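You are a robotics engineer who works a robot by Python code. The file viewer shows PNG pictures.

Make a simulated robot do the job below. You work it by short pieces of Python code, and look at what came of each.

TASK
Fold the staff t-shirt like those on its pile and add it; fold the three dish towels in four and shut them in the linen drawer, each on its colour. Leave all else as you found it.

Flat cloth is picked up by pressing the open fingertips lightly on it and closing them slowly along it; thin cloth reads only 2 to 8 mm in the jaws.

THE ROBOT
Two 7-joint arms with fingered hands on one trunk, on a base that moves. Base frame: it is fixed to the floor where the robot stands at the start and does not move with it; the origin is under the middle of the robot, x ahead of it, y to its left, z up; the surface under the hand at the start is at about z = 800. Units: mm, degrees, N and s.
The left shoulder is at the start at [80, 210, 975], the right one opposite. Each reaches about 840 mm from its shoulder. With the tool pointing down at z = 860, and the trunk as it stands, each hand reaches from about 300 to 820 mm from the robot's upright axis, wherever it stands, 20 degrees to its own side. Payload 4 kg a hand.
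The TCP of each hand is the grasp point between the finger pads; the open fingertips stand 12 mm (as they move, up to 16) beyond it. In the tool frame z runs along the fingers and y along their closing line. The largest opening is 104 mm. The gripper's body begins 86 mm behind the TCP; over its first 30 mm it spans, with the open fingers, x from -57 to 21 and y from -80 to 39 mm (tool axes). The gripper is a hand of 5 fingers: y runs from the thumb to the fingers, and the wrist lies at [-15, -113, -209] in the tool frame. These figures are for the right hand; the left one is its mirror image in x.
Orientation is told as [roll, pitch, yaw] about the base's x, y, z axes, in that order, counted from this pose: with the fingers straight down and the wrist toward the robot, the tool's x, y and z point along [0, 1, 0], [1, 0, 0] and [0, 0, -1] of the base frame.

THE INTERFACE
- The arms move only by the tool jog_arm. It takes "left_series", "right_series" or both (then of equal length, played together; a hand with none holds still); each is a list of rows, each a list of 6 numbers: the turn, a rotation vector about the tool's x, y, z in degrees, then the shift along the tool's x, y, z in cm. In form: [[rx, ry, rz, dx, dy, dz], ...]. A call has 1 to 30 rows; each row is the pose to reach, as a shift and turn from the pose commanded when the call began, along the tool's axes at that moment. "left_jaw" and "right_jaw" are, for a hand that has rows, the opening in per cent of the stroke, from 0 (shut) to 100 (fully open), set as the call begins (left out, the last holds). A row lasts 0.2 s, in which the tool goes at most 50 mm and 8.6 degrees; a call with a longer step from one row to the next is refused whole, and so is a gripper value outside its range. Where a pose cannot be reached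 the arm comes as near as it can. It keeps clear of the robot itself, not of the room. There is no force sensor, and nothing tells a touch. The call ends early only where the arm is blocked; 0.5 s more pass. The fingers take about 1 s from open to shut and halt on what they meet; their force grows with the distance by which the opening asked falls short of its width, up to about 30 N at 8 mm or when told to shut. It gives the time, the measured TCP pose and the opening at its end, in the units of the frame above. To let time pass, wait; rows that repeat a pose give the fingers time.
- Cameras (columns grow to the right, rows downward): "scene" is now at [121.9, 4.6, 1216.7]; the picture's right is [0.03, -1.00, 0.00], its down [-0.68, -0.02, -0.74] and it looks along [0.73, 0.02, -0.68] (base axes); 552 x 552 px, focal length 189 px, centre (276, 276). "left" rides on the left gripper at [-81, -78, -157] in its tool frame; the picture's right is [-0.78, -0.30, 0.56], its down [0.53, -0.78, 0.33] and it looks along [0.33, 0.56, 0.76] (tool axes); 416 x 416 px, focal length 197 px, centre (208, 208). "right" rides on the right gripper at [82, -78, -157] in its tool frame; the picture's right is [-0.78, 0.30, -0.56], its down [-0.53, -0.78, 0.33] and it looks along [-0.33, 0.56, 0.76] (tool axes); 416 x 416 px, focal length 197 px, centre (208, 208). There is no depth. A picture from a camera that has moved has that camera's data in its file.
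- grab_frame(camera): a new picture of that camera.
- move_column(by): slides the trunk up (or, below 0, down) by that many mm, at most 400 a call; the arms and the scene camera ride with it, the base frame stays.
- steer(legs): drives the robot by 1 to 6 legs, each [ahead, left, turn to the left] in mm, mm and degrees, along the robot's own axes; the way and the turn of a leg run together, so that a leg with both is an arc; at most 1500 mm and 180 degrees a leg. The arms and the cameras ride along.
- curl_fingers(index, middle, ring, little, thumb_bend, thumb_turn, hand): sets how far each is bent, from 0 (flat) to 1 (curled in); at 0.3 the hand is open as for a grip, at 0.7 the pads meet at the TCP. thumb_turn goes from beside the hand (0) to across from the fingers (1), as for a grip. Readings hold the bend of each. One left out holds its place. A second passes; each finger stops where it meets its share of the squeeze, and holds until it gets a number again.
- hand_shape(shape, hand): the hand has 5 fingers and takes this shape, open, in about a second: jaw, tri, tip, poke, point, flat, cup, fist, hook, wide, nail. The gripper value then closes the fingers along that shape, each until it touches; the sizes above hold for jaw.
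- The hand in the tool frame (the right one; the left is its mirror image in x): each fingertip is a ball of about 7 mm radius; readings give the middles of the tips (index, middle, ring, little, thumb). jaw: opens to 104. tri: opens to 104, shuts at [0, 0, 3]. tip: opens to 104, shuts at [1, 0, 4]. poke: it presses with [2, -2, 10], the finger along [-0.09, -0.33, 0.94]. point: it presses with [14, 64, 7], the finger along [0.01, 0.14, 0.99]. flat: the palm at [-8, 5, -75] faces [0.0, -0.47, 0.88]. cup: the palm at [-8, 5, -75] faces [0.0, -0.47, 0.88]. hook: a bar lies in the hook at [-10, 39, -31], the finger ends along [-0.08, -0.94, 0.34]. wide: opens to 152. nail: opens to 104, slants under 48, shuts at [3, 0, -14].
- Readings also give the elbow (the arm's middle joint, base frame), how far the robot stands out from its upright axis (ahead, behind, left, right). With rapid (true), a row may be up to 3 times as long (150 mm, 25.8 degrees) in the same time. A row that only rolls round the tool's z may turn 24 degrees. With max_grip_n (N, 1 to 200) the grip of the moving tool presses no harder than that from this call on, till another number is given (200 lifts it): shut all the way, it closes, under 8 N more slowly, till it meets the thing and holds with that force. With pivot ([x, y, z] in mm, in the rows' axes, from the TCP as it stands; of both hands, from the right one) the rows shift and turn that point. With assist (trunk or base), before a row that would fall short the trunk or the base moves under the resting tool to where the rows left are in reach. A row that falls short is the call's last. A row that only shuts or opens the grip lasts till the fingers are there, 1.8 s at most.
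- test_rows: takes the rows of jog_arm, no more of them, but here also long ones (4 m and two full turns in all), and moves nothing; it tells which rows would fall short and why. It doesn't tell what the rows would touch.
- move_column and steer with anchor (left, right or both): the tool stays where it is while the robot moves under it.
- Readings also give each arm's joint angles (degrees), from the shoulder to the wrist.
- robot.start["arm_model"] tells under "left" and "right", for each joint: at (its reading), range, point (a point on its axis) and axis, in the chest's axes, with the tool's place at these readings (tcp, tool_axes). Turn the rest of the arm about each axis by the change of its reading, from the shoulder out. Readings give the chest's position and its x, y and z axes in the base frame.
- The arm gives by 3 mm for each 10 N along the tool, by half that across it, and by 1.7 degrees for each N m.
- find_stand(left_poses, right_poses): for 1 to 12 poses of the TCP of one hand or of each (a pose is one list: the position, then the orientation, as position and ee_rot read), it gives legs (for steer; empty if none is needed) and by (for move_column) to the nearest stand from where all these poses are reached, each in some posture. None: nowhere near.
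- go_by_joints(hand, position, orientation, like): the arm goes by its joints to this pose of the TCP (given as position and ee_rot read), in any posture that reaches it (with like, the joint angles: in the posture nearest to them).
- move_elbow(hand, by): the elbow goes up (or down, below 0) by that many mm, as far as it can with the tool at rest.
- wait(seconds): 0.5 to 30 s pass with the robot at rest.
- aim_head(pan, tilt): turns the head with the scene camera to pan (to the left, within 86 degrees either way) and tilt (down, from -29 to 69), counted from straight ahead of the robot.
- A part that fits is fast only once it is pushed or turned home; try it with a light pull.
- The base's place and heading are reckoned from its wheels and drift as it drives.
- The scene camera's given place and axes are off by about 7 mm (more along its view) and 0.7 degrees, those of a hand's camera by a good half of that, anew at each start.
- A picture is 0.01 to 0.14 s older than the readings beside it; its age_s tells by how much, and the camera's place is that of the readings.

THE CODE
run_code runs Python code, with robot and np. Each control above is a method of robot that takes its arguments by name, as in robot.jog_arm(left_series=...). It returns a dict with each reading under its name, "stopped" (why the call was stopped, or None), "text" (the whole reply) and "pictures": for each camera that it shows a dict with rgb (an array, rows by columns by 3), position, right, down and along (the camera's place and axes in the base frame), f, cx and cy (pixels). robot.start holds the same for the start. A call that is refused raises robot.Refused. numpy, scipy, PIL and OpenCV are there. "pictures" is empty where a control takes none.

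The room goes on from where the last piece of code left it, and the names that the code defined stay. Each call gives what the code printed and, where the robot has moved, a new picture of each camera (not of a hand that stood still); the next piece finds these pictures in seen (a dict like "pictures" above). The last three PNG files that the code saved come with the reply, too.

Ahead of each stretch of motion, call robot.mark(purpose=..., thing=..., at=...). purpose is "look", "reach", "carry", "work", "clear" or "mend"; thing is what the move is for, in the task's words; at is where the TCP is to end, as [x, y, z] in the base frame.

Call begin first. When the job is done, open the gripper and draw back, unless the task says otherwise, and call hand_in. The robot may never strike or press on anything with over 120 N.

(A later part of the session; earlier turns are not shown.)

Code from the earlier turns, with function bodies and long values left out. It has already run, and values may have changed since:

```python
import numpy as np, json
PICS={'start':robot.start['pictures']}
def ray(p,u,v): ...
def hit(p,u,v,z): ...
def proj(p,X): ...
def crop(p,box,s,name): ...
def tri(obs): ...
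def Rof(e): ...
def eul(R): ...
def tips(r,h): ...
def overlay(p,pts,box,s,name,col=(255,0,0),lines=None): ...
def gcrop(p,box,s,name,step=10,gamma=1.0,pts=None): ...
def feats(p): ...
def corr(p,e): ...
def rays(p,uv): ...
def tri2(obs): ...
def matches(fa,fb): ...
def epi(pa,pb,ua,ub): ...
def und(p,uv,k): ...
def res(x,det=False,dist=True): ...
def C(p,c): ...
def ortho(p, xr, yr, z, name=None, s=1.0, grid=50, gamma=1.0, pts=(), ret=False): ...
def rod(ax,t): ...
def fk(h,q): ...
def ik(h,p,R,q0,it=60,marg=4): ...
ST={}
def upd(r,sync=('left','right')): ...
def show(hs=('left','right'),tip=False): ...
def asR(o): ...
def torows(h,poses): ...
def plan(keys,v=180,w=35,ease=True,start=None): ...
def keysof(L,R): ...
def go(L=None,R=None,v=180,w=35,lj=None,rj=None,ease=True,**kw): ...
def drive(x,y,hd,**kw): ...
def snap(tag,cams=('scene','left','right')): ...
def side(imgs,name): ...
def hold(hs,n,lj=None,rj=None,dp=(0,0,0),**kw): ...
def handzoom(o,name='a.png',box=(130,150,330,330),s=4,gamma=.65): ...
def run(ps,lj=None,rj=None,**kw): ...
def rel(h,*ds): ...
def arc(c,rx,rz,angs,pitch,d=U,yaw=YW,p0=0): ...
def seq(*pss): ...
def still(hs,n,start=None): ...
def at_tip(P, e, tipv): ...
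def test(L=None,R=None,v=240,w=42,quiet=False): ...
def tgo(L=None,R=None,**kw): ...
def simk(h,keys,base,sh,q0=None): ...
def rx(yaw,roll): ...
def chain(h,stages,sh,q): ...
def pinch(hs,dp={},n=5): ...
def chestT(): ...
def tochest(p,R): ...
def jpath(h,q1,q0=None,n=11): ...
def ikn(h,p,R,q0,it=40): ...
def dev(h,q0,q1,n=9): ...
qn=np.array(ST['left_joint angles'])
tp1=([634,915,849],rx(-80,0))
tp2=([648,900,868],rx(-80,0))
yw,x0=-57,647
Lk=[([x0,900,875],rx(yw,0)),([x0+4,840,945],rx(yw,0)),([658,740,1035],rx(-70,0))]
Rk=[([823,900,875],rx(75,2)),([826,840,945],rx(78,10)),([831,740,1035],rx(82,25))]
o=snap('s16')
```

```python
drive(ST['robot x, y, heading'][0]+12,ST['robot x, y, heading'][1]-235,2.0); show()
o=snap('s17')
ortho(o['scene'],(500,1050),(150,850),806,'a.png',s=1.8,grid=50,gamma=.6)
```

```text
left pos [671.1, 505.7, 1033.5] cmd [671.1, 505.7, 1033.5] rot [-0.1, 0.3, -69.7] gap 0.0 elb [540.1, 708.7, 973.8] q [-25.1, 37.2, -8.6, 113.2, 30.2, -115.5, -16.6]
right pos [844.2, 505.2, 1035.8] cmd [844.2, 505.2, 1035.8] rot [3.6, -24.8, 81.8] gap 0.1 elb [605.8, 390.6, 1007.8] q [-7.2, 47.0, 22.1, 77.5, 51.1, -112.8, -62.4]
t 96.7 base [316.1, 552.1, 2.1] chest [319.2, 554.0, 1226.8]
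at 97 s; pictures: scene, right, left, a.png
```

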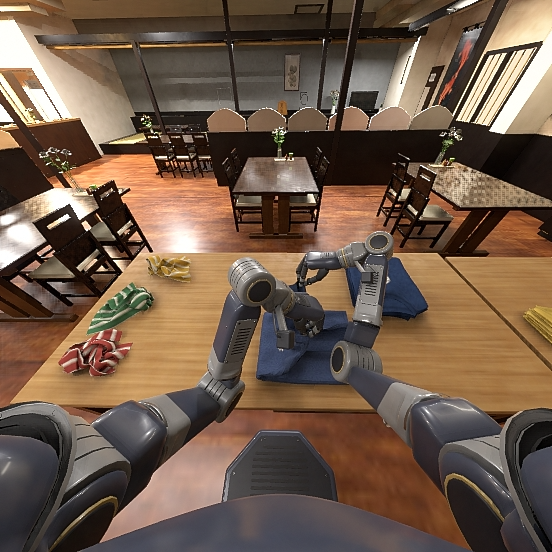

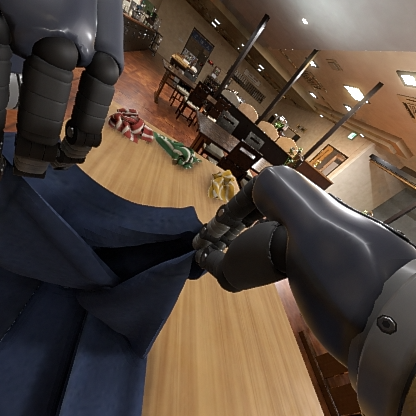

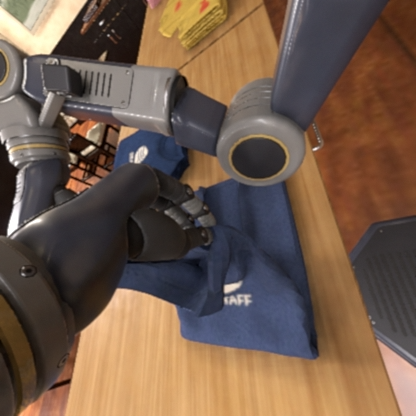

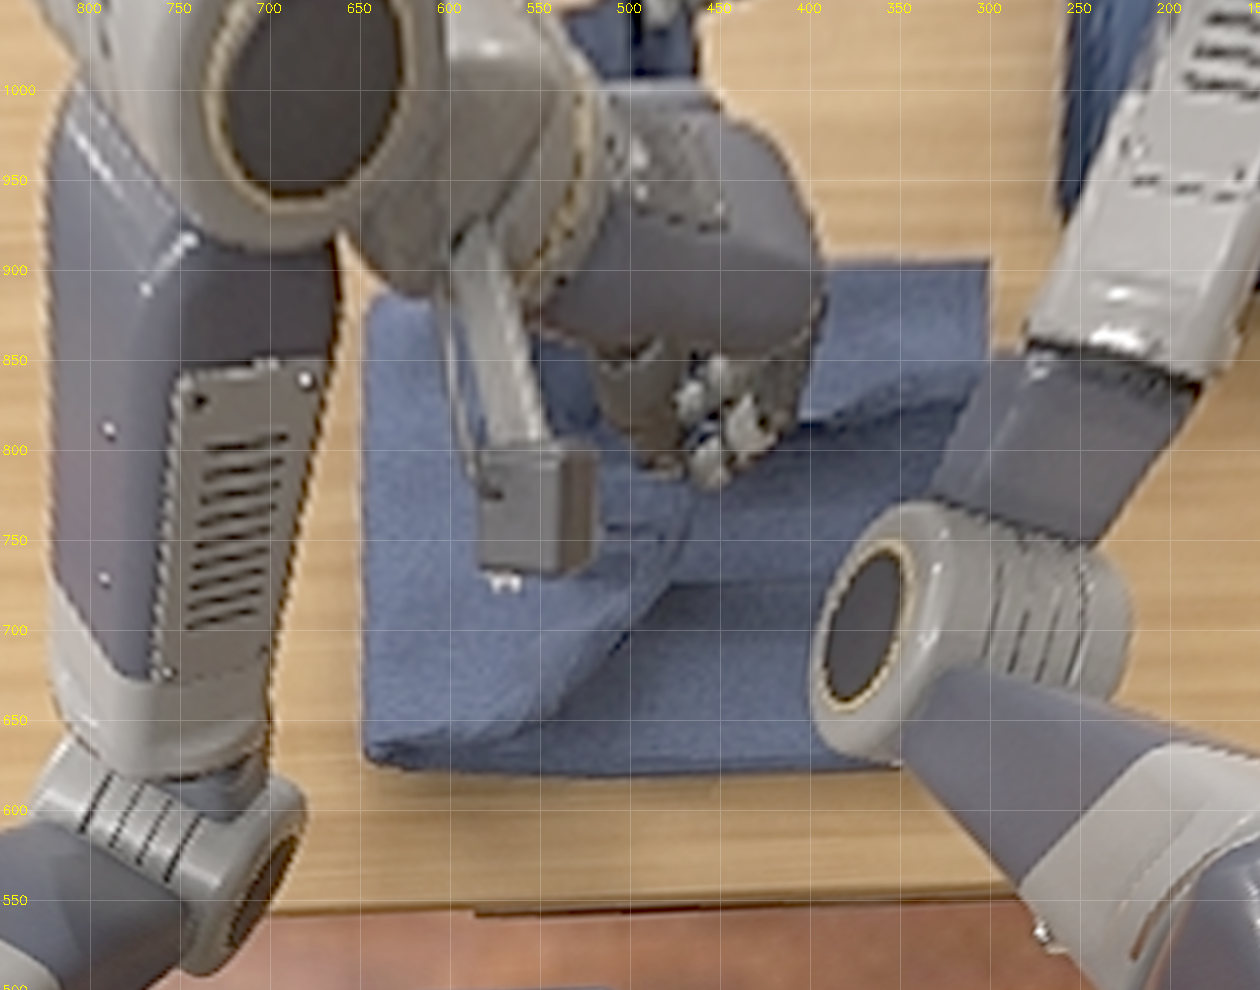

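```python
Lk=[([675,415,965],rx(-78,5)),([678,345,890],rx(-84,12)),([680,320,842],rx(-86,15))]
Rk=[([848,415,965],rx(85,25)),([851,345,890],rx(88,25)),([853,325,842],rx(90,25))]
tgo(Lk,Rk,v=[150,130,90]); show()
o=snap('s18'); handzoom(o,'b.png',box=(100,150,340,416),s=3)
ortho(o['scene'],(500,1050),(150,850),822,'a.png',s=1.8,grid=50,gamma=.6)
```

```text
left pos [679.7, 322.3, 840.6] cmd [680.0, 320.0, 842.0] rot [1.1, 15.1, -85.6] gap 0.0 elb [540.3, 634.2, 1005.8] q [-44.7, 46.5, -21.1, 55.4, 23.9, -79.2, -26.1]
right pos [852.8, 326.2, 841.9] cmd [853.0, 325.0, 842.0] rot [-0.1, -25.1, 90.0] gap 0.1 elb [592.5, 260.3, 1008.6] q [26.9, 48.0, -0.7, 33.4, 57.7, -106.8, -110.0]
t 100.2 base [316.1, 552.2, 2.1] chest [318.9, 554.1, 1227.1]
at 101 s; pictures: scene, right, left, b.png, a.png
```

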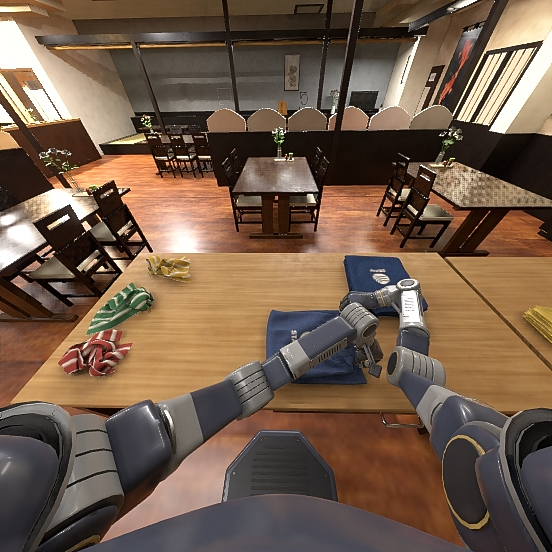

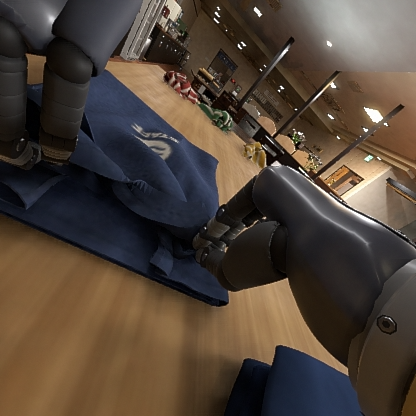

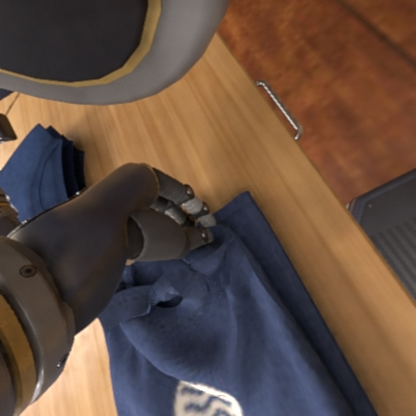

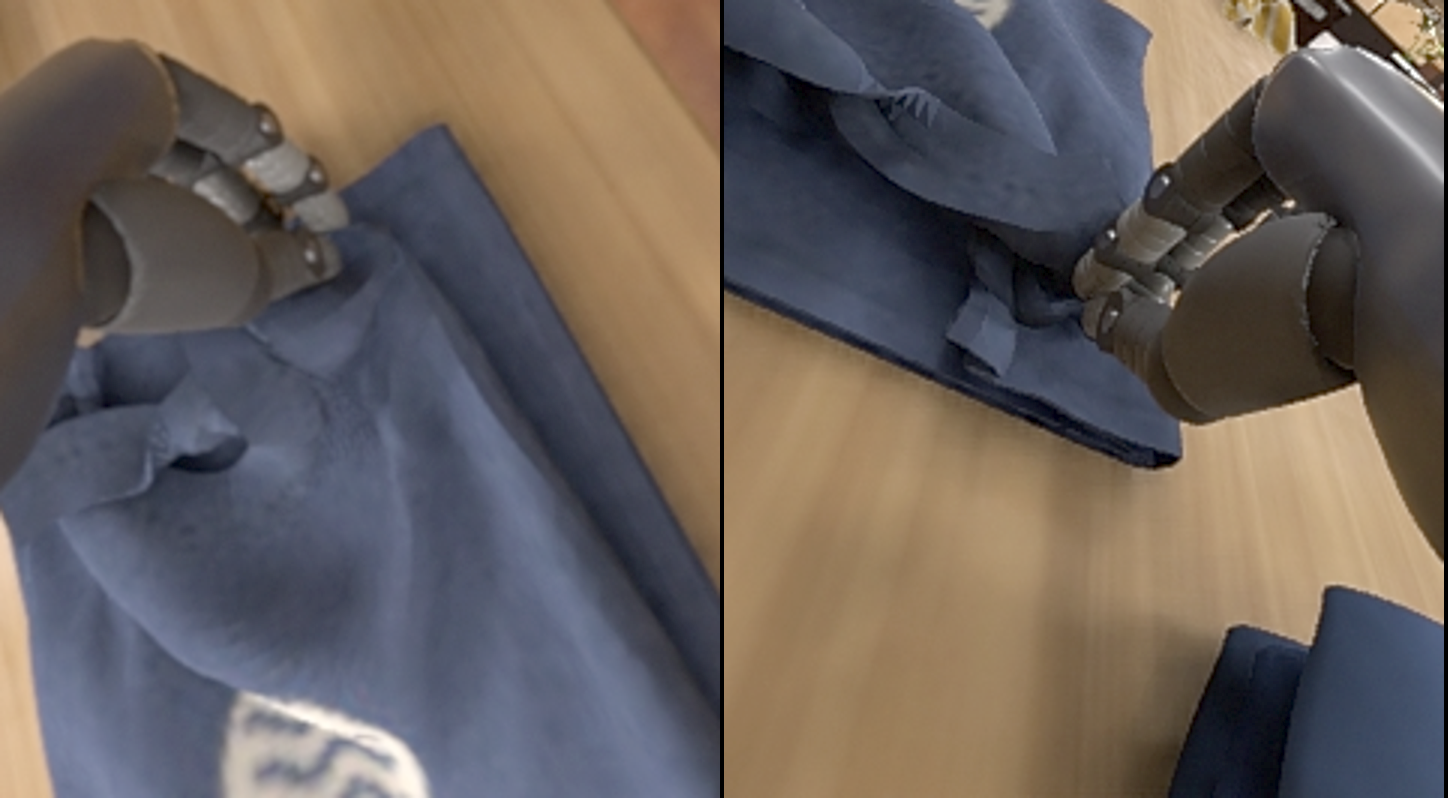

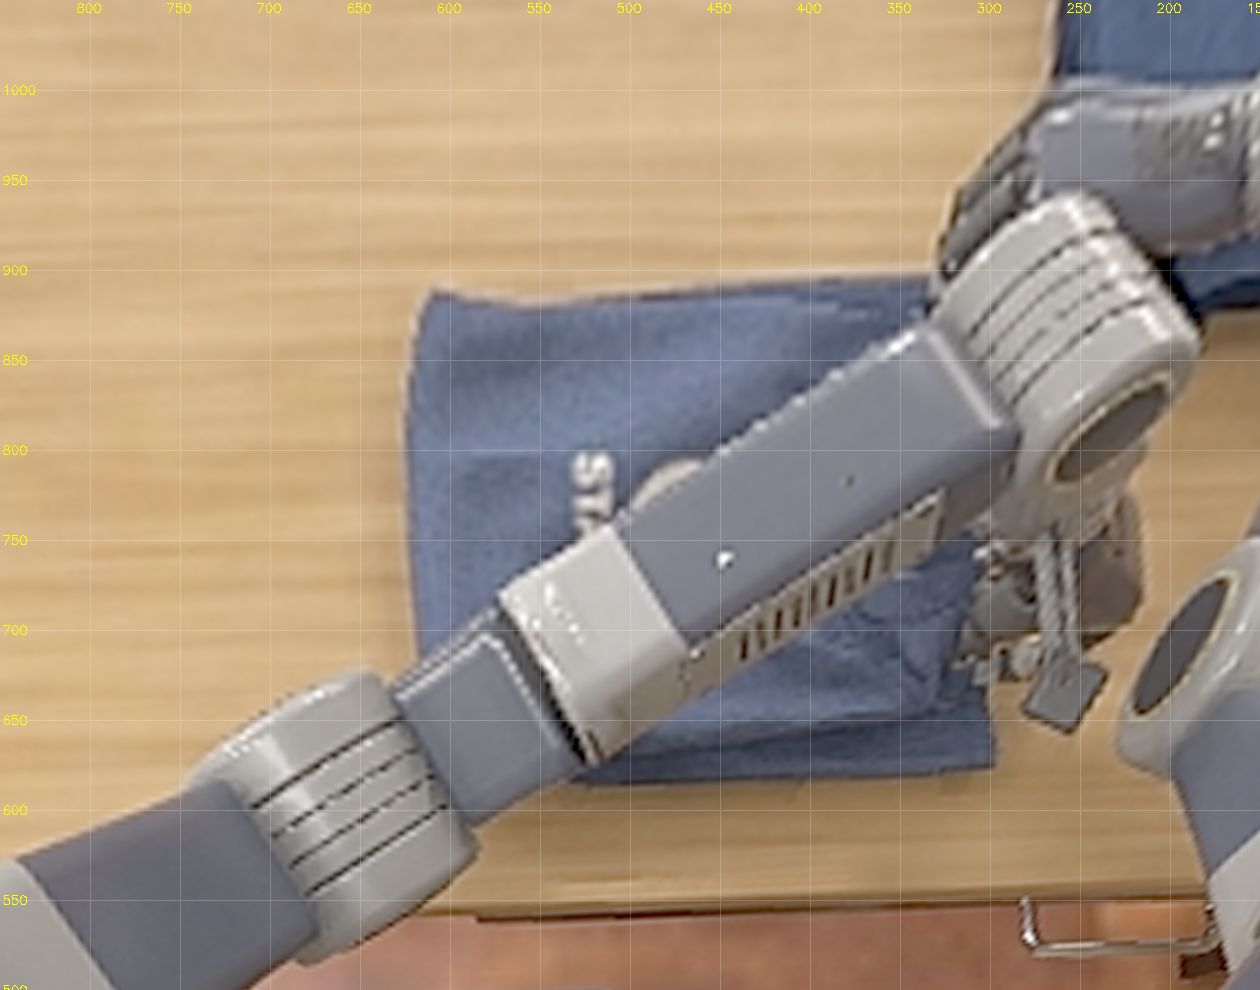

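```python
robot.mark(purpose='clear',thing='staff t-shirt, shoulders',at=[660,560,960])
Lk=[([680,300,846],rx(-86,10)),([680,292,890],rx(-82,3)),([670,420,950],rx(-62,0)),([660,570,950],rx(-45,0))]
Rk=[([852,303,846],rx(90,15)),([848,295,890],rx(85,8)),([835,265,935],rx(72,3)),([820,235,950],rx(60,0))]
assert test(Lk,Rk)
run(seq(still(('left','right'),1),plan(keysof(Lk,Rk),v=[50,110,220,220])),lj=24,rj=24); show()
o=snap('s19')
ortho(o['scene'],(550,1000),(200,700),825,'a.png',s=2.2,grid=50,gamma=.55)
side([ortho(o['left'],(580,940),(240,640),825,s=2,gamma=.55),ortho(o['right'],(580,940),(240,640),825,s=2,gamma=.55)],'b.png')
```

```text
12 rows: every row is in reach
left pos [660.7, 570.6, 951.5] cmd [660.0, 570.0, 950.0] rot [-0.3, -0.3, -44.9] gap 26.7 elb [424.1, 757.8, 924.2] q [-21.7, 11.0, -8.4, 126.0, 11.8, -100.3, -10.5]
right pos [819.2, 235.9, 949.1] cmd [820.0, 235.0, 950.0] rot [-0.2, 0.0, 60.2] gap 24.6 elb [553.0, 233.5, 990.1] q [38.9, 41.8, -9.8, 79.7, 47.8, -111.5, -67.3]
t 105.2 base [316.1, 552.1, 2.1] chest [317.4, 555.4, 1227.3]
at 105 s; pictures: scene, right, left, a.png, b.png
```

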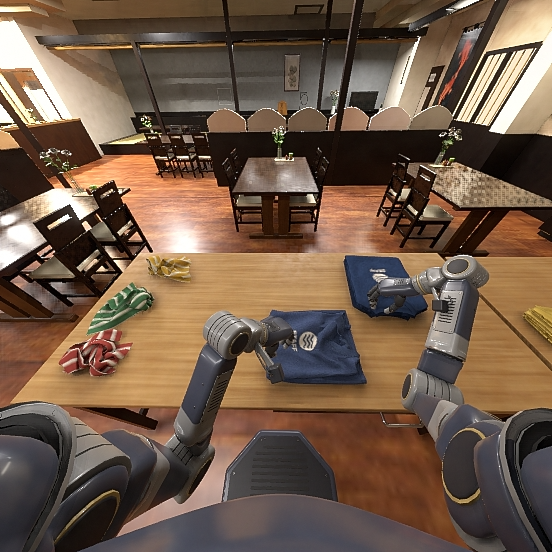

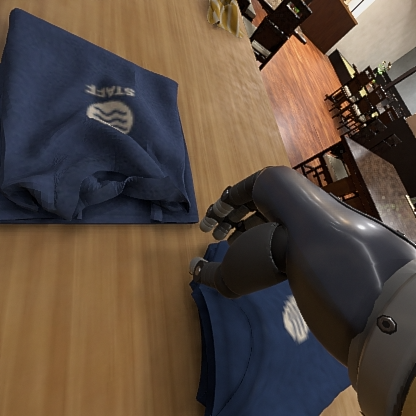

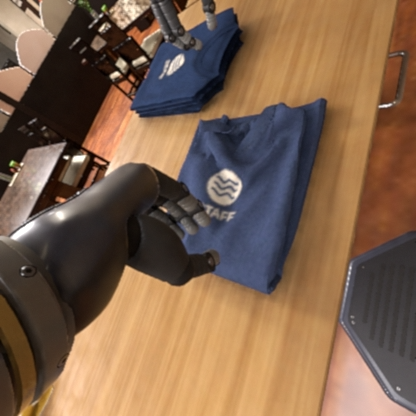

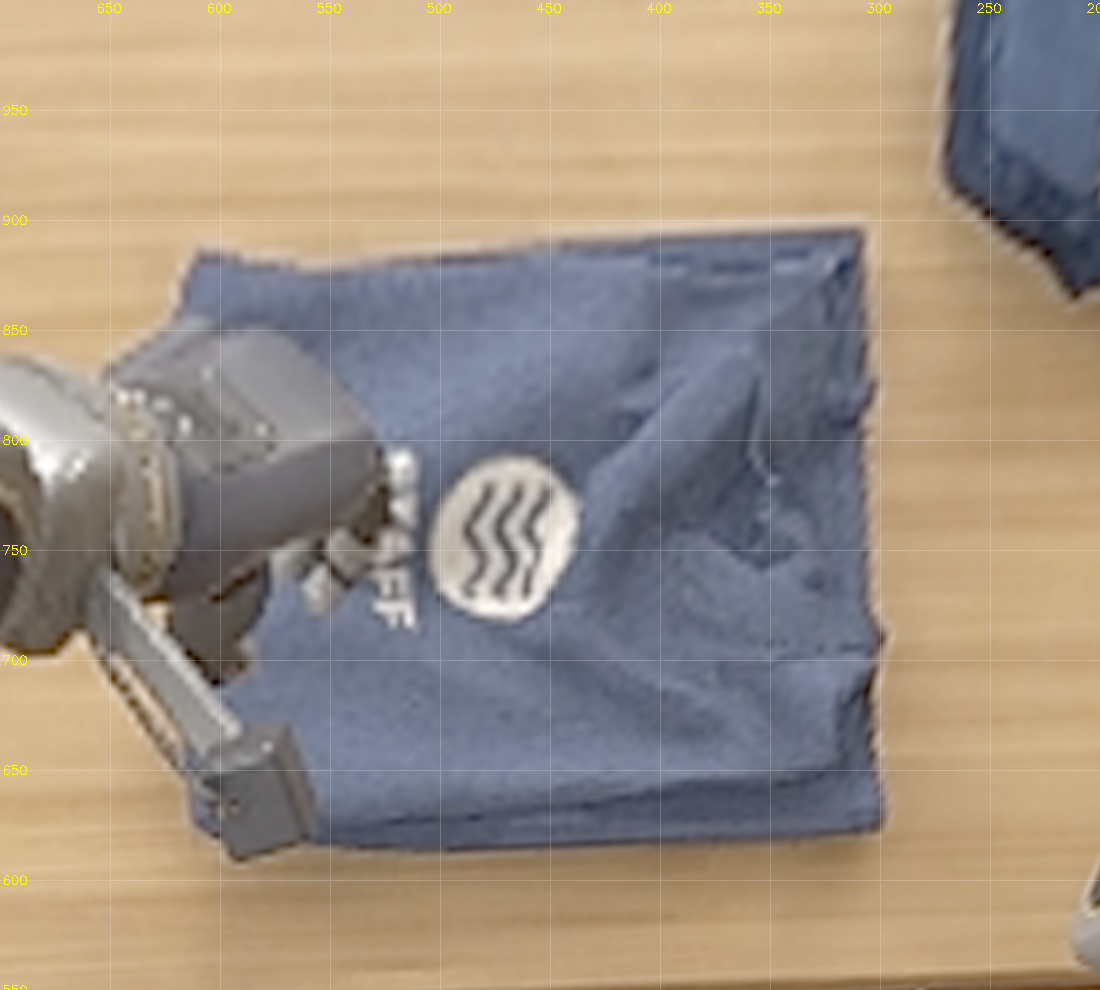

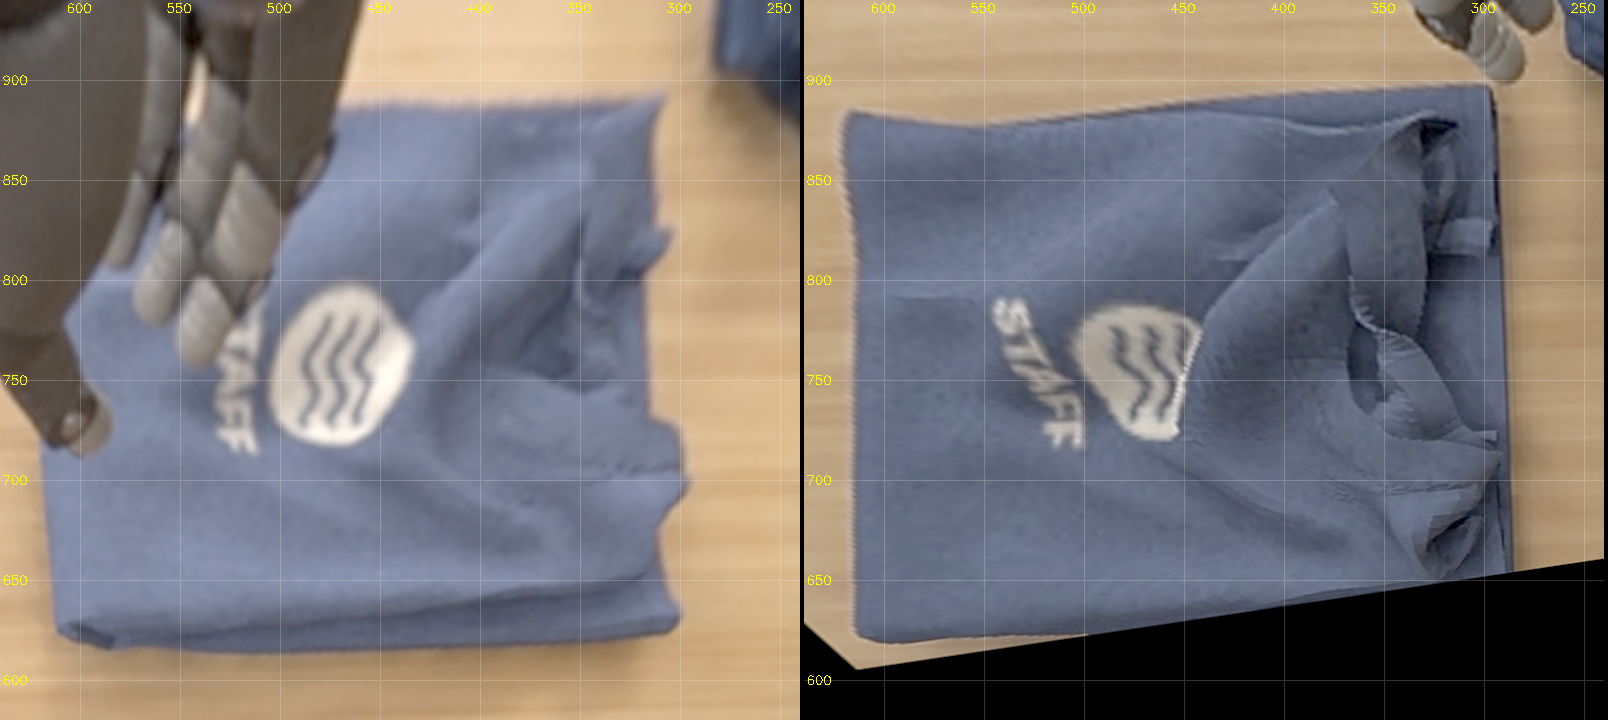

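```python
gcrop(o['right'],(0,110,210,235),7,'a.png',gamma=.5)
gcrop(o['left'],(180,85,335,215),7,'b.png',gamma=.5)
```

```text
at 105 s; pictures: a.png, b.png
```

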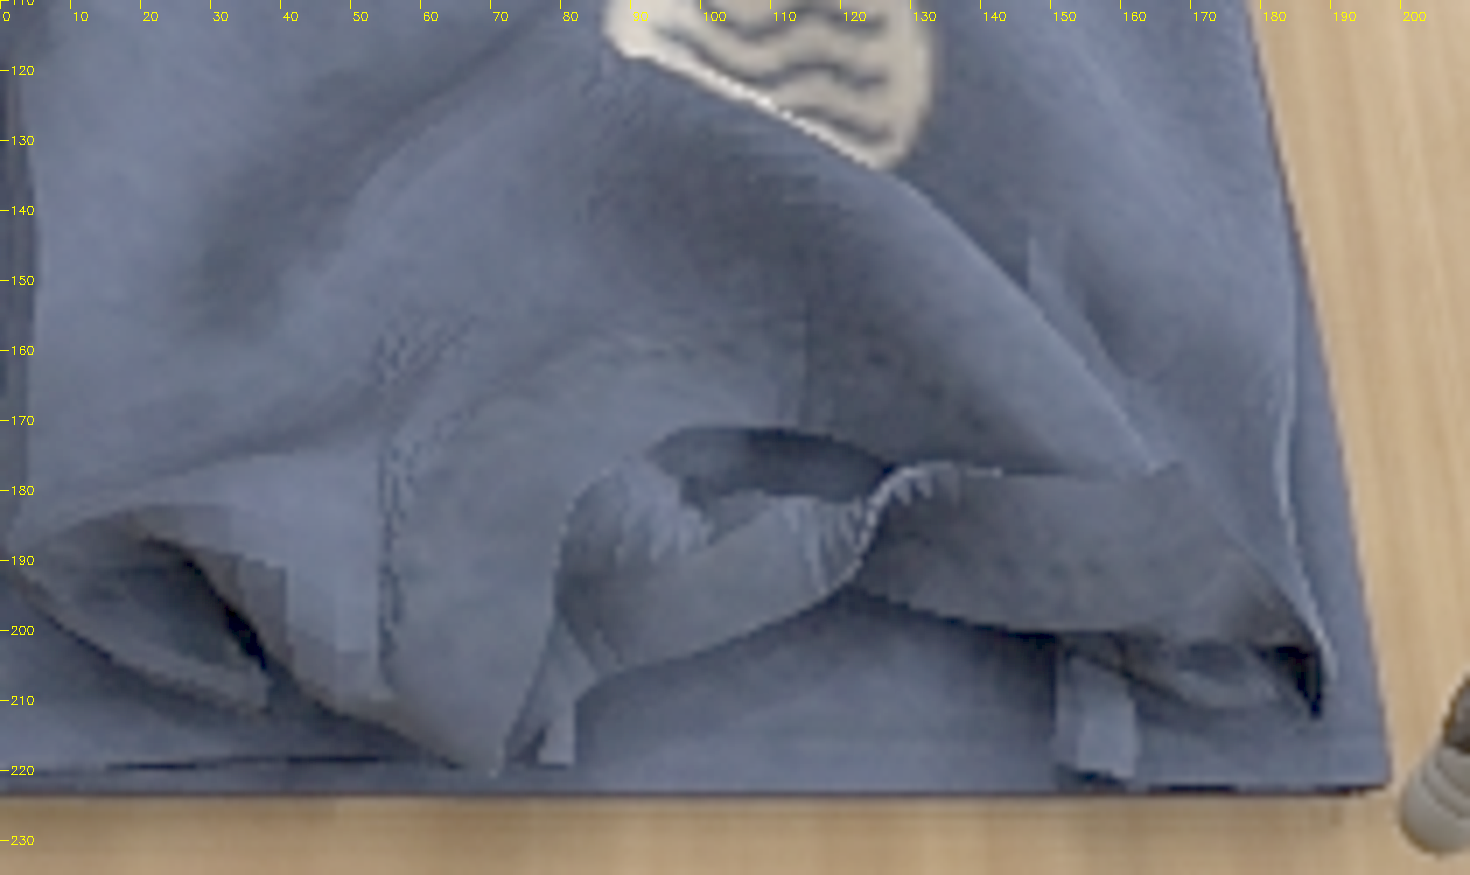

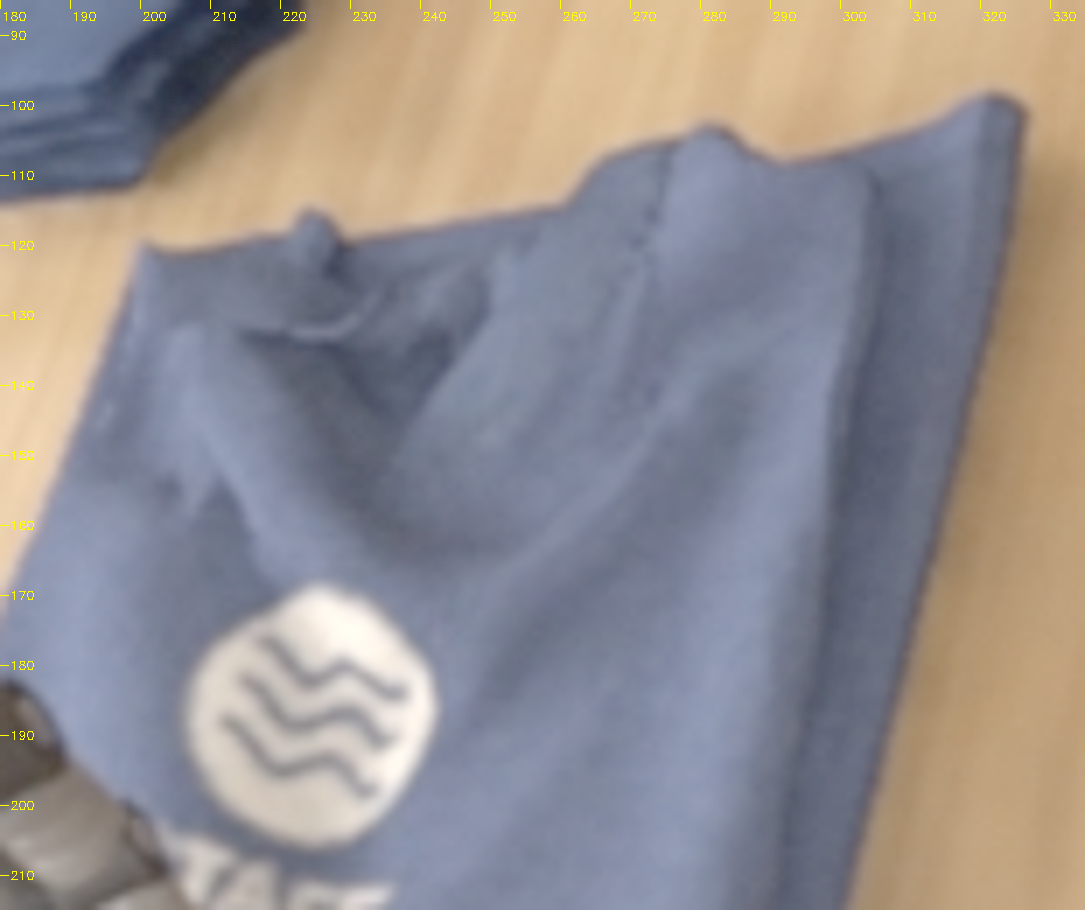

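```python
fi=[0,32,3.5]; e=[0,18,80]
Rk=[at_tip([822,385,900],e,fi),at_tip([820,398,838],e,fi),at_tip([822,360,832],e,fi),at_tip([826,310,829],e,fi),at_tip([829,268,832],e,fi),([820,235,940],rx(65,0))]
robot.mark(purpose='mend',thing='staff t-shirt, turned-back collar',at=[829,240,845])
tgo(None,Rk,v=[170,110,70,70,70,150],rj=50); show(('right',))
o=snap('s20')
side([ortho(o['scene'],(580,940),(220,640),825,s=1.9,gamma=.55),ortho(o['right'],(580,940),(220,640),825,s=1.9,gamma=.55)],'b.png')
gcrop(o['right'],(0,110,230,270),6,'a.png',gamma=.5)
```

```text
right pos [818.8, 234.6, 941.0] cmd [820.0, 235.0, 940.0] rot [-0.1, 0.0, 65.0] gap 51.9 elb [550.3, 232.9, 989.7] q [38.7, 42.5, -10.2, 76.6, 48.4, -112.4, -72.3]
t 109.7 base [316.1, 552.1, 2.1] chest [317.4, 555.4, 1227.3]
at 110 s; pictures: scene, right, b.png, a.png
```

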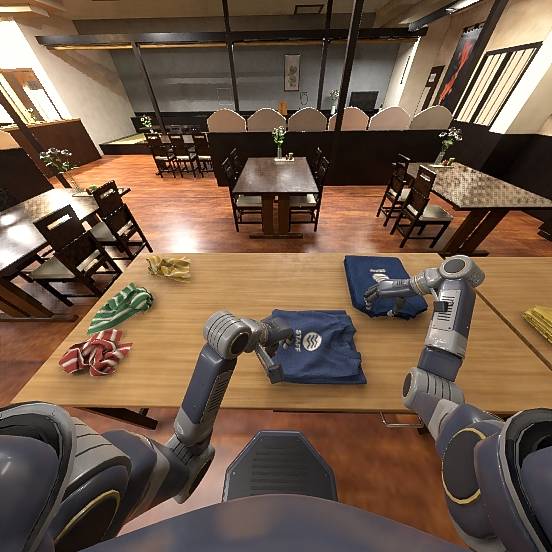

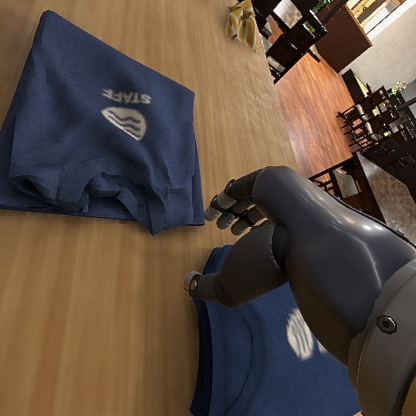

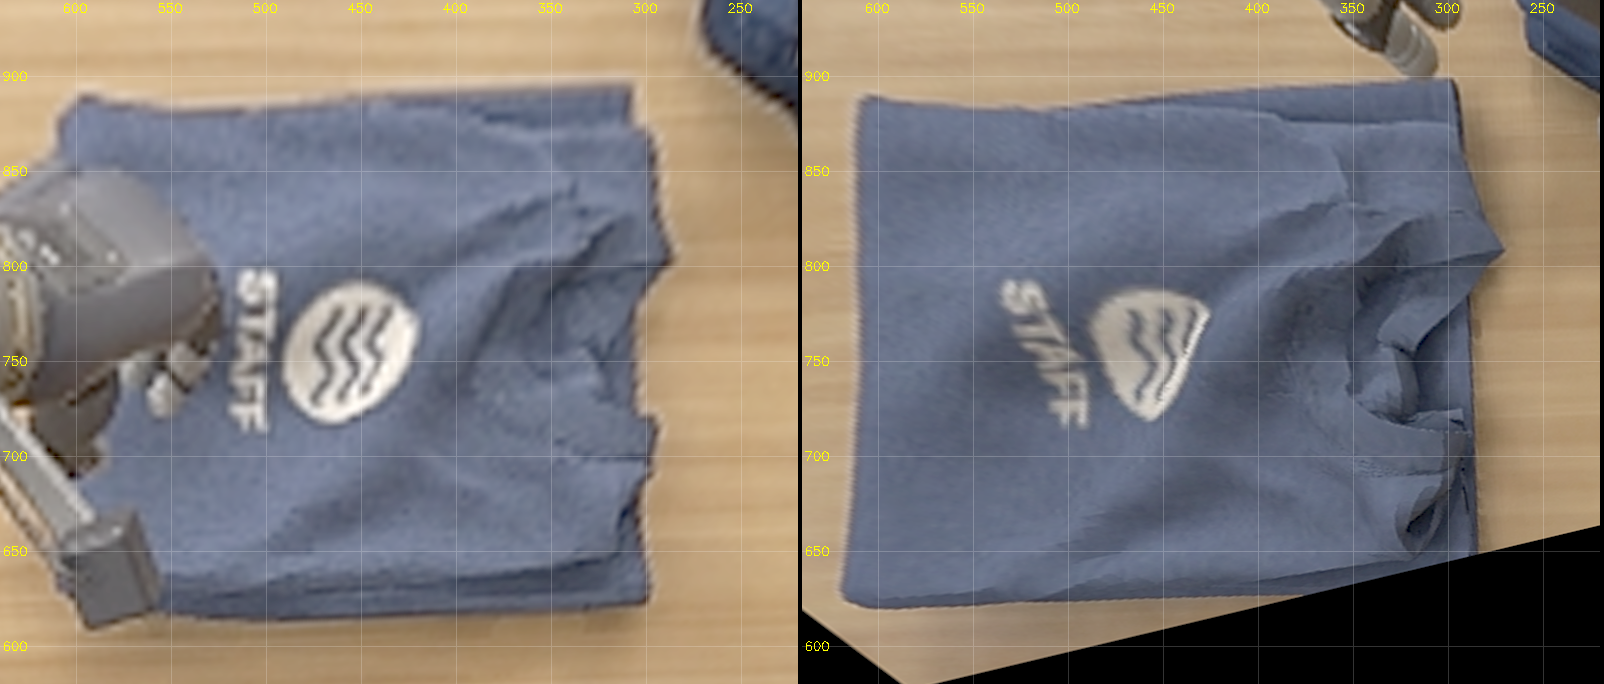

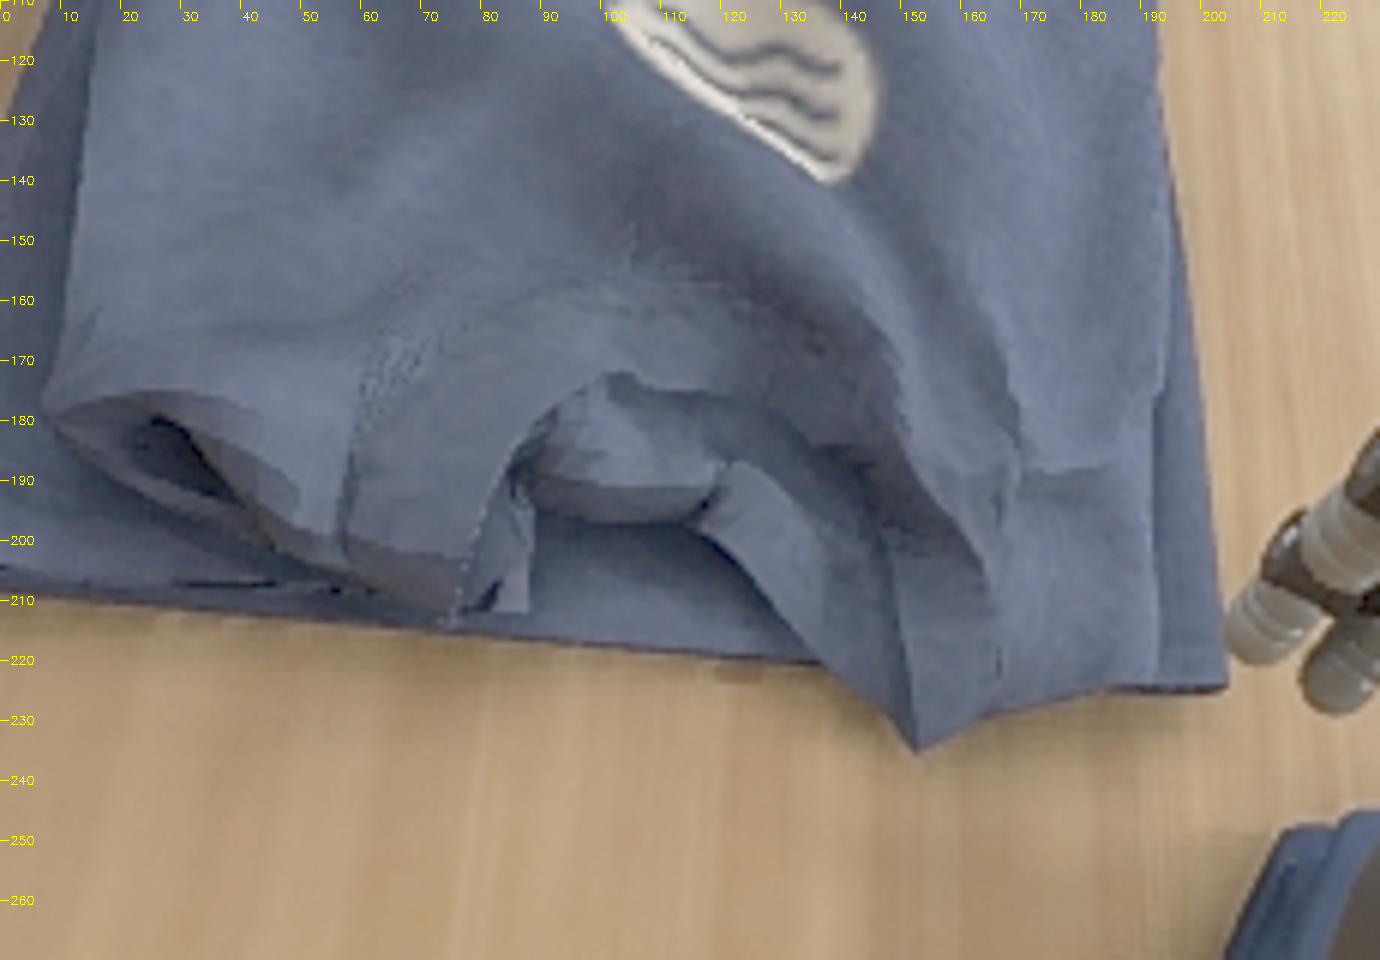

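```python
p=PICS['s1']['scene']; gcrop(p,(380,340,552,420),7,'a.png',gamma=.7)
for uv in ((167,394),(411,391),(420,396),(440,392)): print(uv,hit(p,*uv,0).round())
b1=(370,220,50); b2=(440,128,2)
def E(yaw,pitch=0): return Rof([0,pitch,yaw])
chain('left',[(b1,[([648,585,812],E(88)),([650,500,1000],E(88,-20)),([690,420,1200],E(75,-45)),([645,700-100,1215],E(50,-45))]),(b2,[([880,236,1200],E(2,-45)),([1050,236,1080],E(2,-35)),([1195,240,885],E(2,-20))])],1226,np.array(ST['left_joint angles']))
chain('right',[(b1,[([858,585,812],E(88)),([858,500,1000],E(88,-20)),([880,400,1200],E(75,-45)),([800,460,1215],E(50,-45))]),(b2,[([880,20,1200],E(2,-45)),([1050,20,1080],E(2,-35)),([1195,24,885],E(2,-20))])],1226,np.array(ST['right_joint angles']))
```

```text
(167, 394) [ 564. 1346.    0.]
(411, 391) [ 656. -323.   -0.]
(420, 396) [ 628. -370.    0.]
(440, 392) [ 658. -517.    0.]
  l 0 [-34, 20, -9, 82, -33, -95, 76] elb [151, 164, -288] wr [360, -36, -205]
  l 0 [-83, 36, 26, 92, -79, -107, 60] elb [90, 48, -253] wr [245, -132, -68]
  l 0 [-87, 54, 9, 85, -101, -102, 43] elb [89, -21, -193] wr [146, -199, 42]
  l 0 [-68, 44, 25, 126, -51, -77, -2] elb [145, 25, -228] wr [240, 49, 57]
  l 0 [-65, 39, 30, 138, -42, -81, -9] elb [143, 46, -244] wr [215, 108, 42]
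  l 0 [-49, 38, 40, 103, -25, -58, -5] elb [183, 69, -244] wr [400, 102, -40]
  l 0 [-27, 54, 43, 42, -33, -31, 0] elb [280, 90, -188] wr [580, 101, -183]
  r 0 [12, 33, -18, 66, 31, -67, -37] elb [219, -247, -263] wr [513, -221, -205]
  r 0 [27, 27, -12, 103, 47, -86, -37] elb [184, -270, -275] wr [397, -315, -68]
  r 0 [44, 39, -1, 121, 67, -90, -18] elb [202, -329, -247] wr [265, -385, 42]
  r 0 [20, 44, -27, 140, 2, -99, 19] elb [260, -285, -227] wr [232, -190, 57]
  r 0 [6, 41, -36, 143, -18, -104, 22] elb [262, -242, -236] wr [208, -138, 42]
  r 0 [15, 34, -34, 107, -8, -68, 24] elb [223, -260, -259] wr [393, -144, -40]
  r 0 [6, 49, -33, 48, 0, -39, 29] elb [290, -244, -211] wr [573, -145, -183]
at 110 s; pictures: a.png
```

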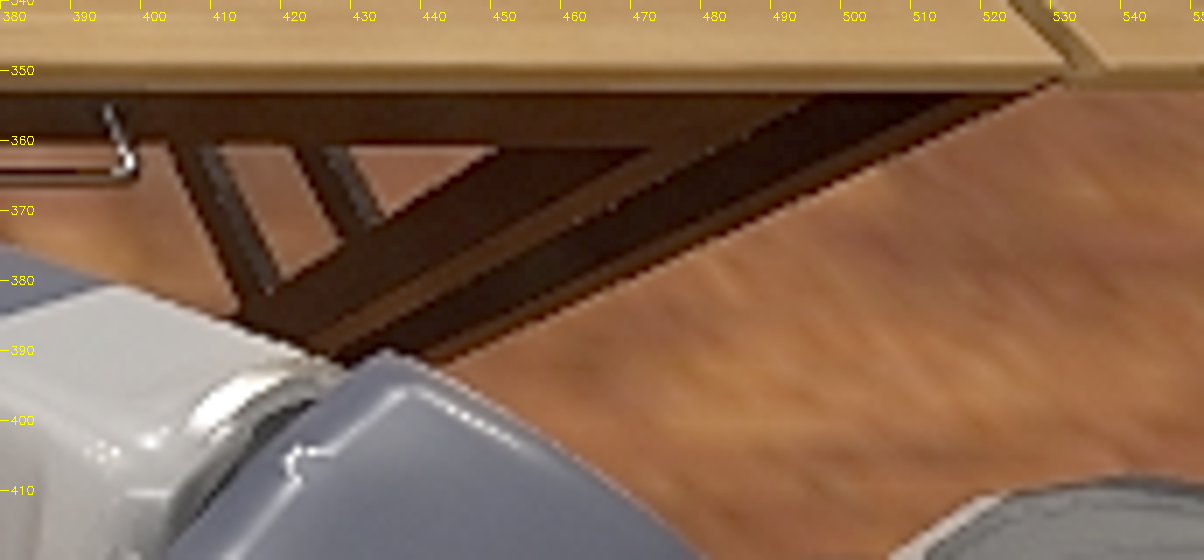

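```python
robot.mark(purpose='reach',thing='folded staff t-shirt, folded end',at=[650,590,815])
drive(370,220,50); show()
o=snap('s21')
ortho(o['scene'],(550,1000),(200,700),825,'a.png',s=2.2,grid=50,gamma=.55)
```

```text
left pos [585.5, 493.7, 950.2] cmd [585.5, 493.7, 950.2] rot [-0.1, -0.1, 3.7] gap 26.7 elb [288.1, 438.2, 925.3] q [-21.8, 11.1, -8.5, 125.9, 11.7, -100.5, -10.5]
right pos [940.7, 391.4, 940.8] cmd [940.7, 391.4, 940.8] rot [-0.1, 0.0, 113.7] gap 51.9 elb [766.0, 186.8, 991.1] q [38.7, 42.5, -10.2, 76.6, 48.4, -112.5, -72.3]
t 112.7 base [366.1, 220.4, 50.6] chest [371.2, 225.4, 1225.4]
at 113 s; pictures: scene, right, left, a.png
```

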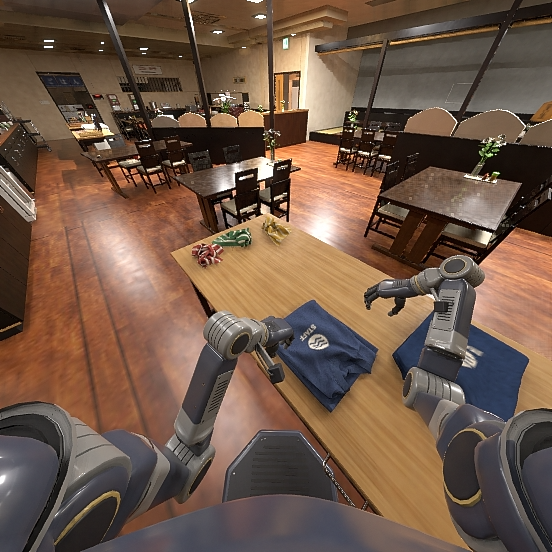

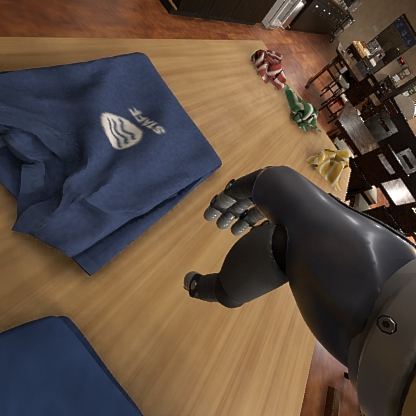

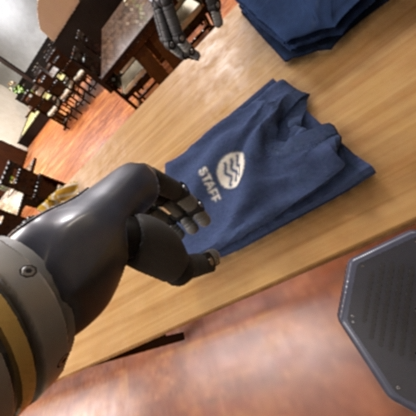

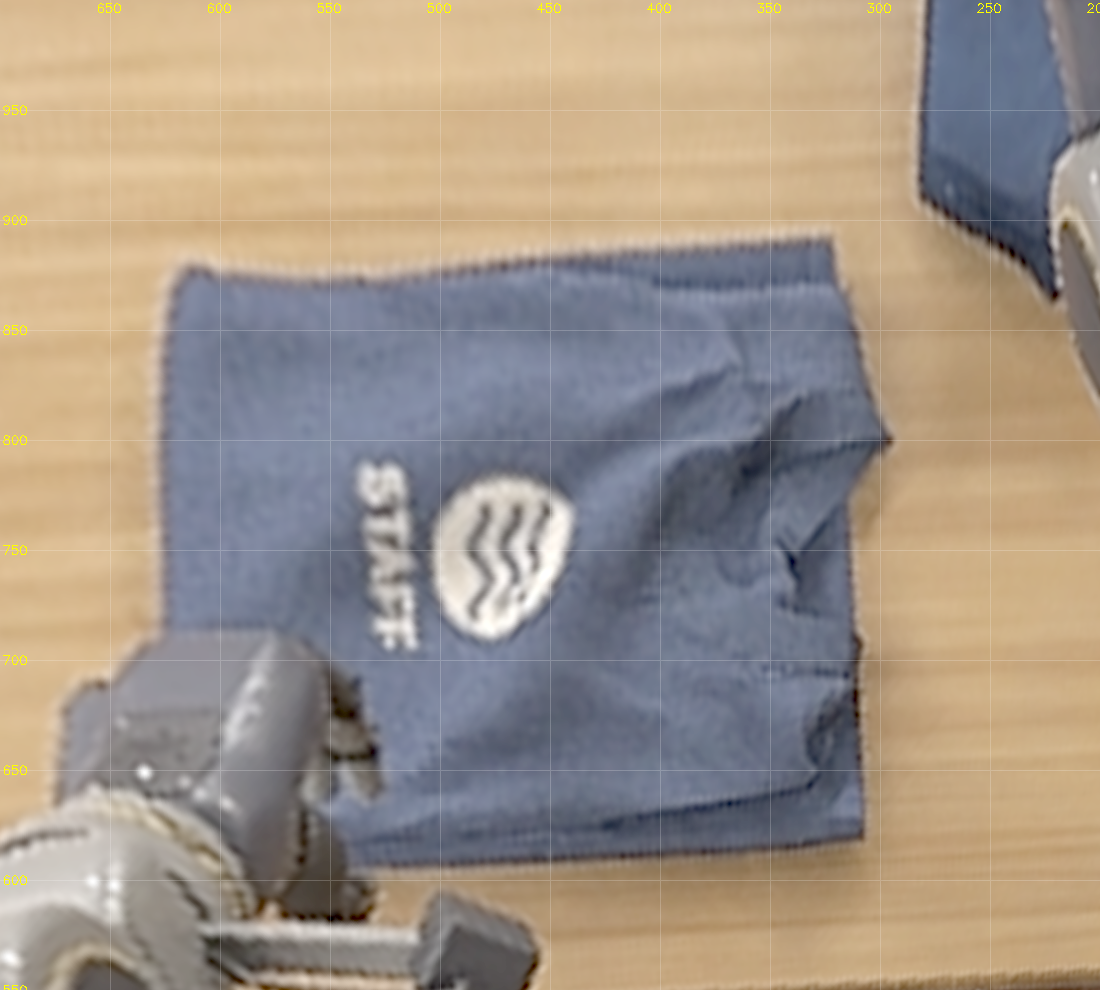

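```python
Lk=[([635,580,905],E(65)),([648,599,862],E(88)),([648,599,820],E(88))]
Rk=[([860,570,905],E(95)),([842,598,862],E(90)),([842,598,820],E(90))]
test(Lk+[([640,610,1000],E(80,-20)),([621,688,1200],E(50,-45))],Rk+[([830,590,1000],E(80,-20)),([787,549,1200],E(50,-45))])
tgo(Lk,Rk,v=[200,130,50],w=42,lj=52,rj=52); show(tip=True)
o=snap('s22'); handzoom(o,'b.png')
```

```text
27 rows: every row is in reach
left pos [646.3, 599.7, 820.8] cmd [648.0, 599.0, 820.0] rot [0.0, 0.0, 88.2] gap 53.7 elb [340.3, 449.8, 936.5] q [-34.5, 21.5, -8.3, 82.4, -33.6, -95.2, 74.3]
   tips [[-6.0, 34.0, 4.0], [11.0, 33.9, 3.9], [28.7, 34.6, 0.5], [43.2, 36.9, -12.7], [-0.4, -34.6, 3.0]] low z [809.8, 809.9, 813.3, 826.5, 810.8]
right pos [842.4, 599.2, 820.8] cmd [842.0, 598.0, 820.0] rot [0.0, -0.2, 90.0] gap 54.0 elb [692.5, 242.3, 961.3] q [10.3, 31.6, -15.8, 69.2, 29.9, -69.0, -36.9]
   tips [[5.9, 33.5, 4.5], [-10.6, 34.0, 4.2], [-27.7, 34.7, -0.2], [-43.6, 36.0, -12.6], [-0.8, -34.2, 3.5]] low z [809.4, 809.7, 814.1, 826.5, 810.2]
t 116.2 base [366.2, 220.3, 50.6] chest [371.1, 226.2, 1225.2]
at 116 s; pictures: scene, right, left, b.png
```

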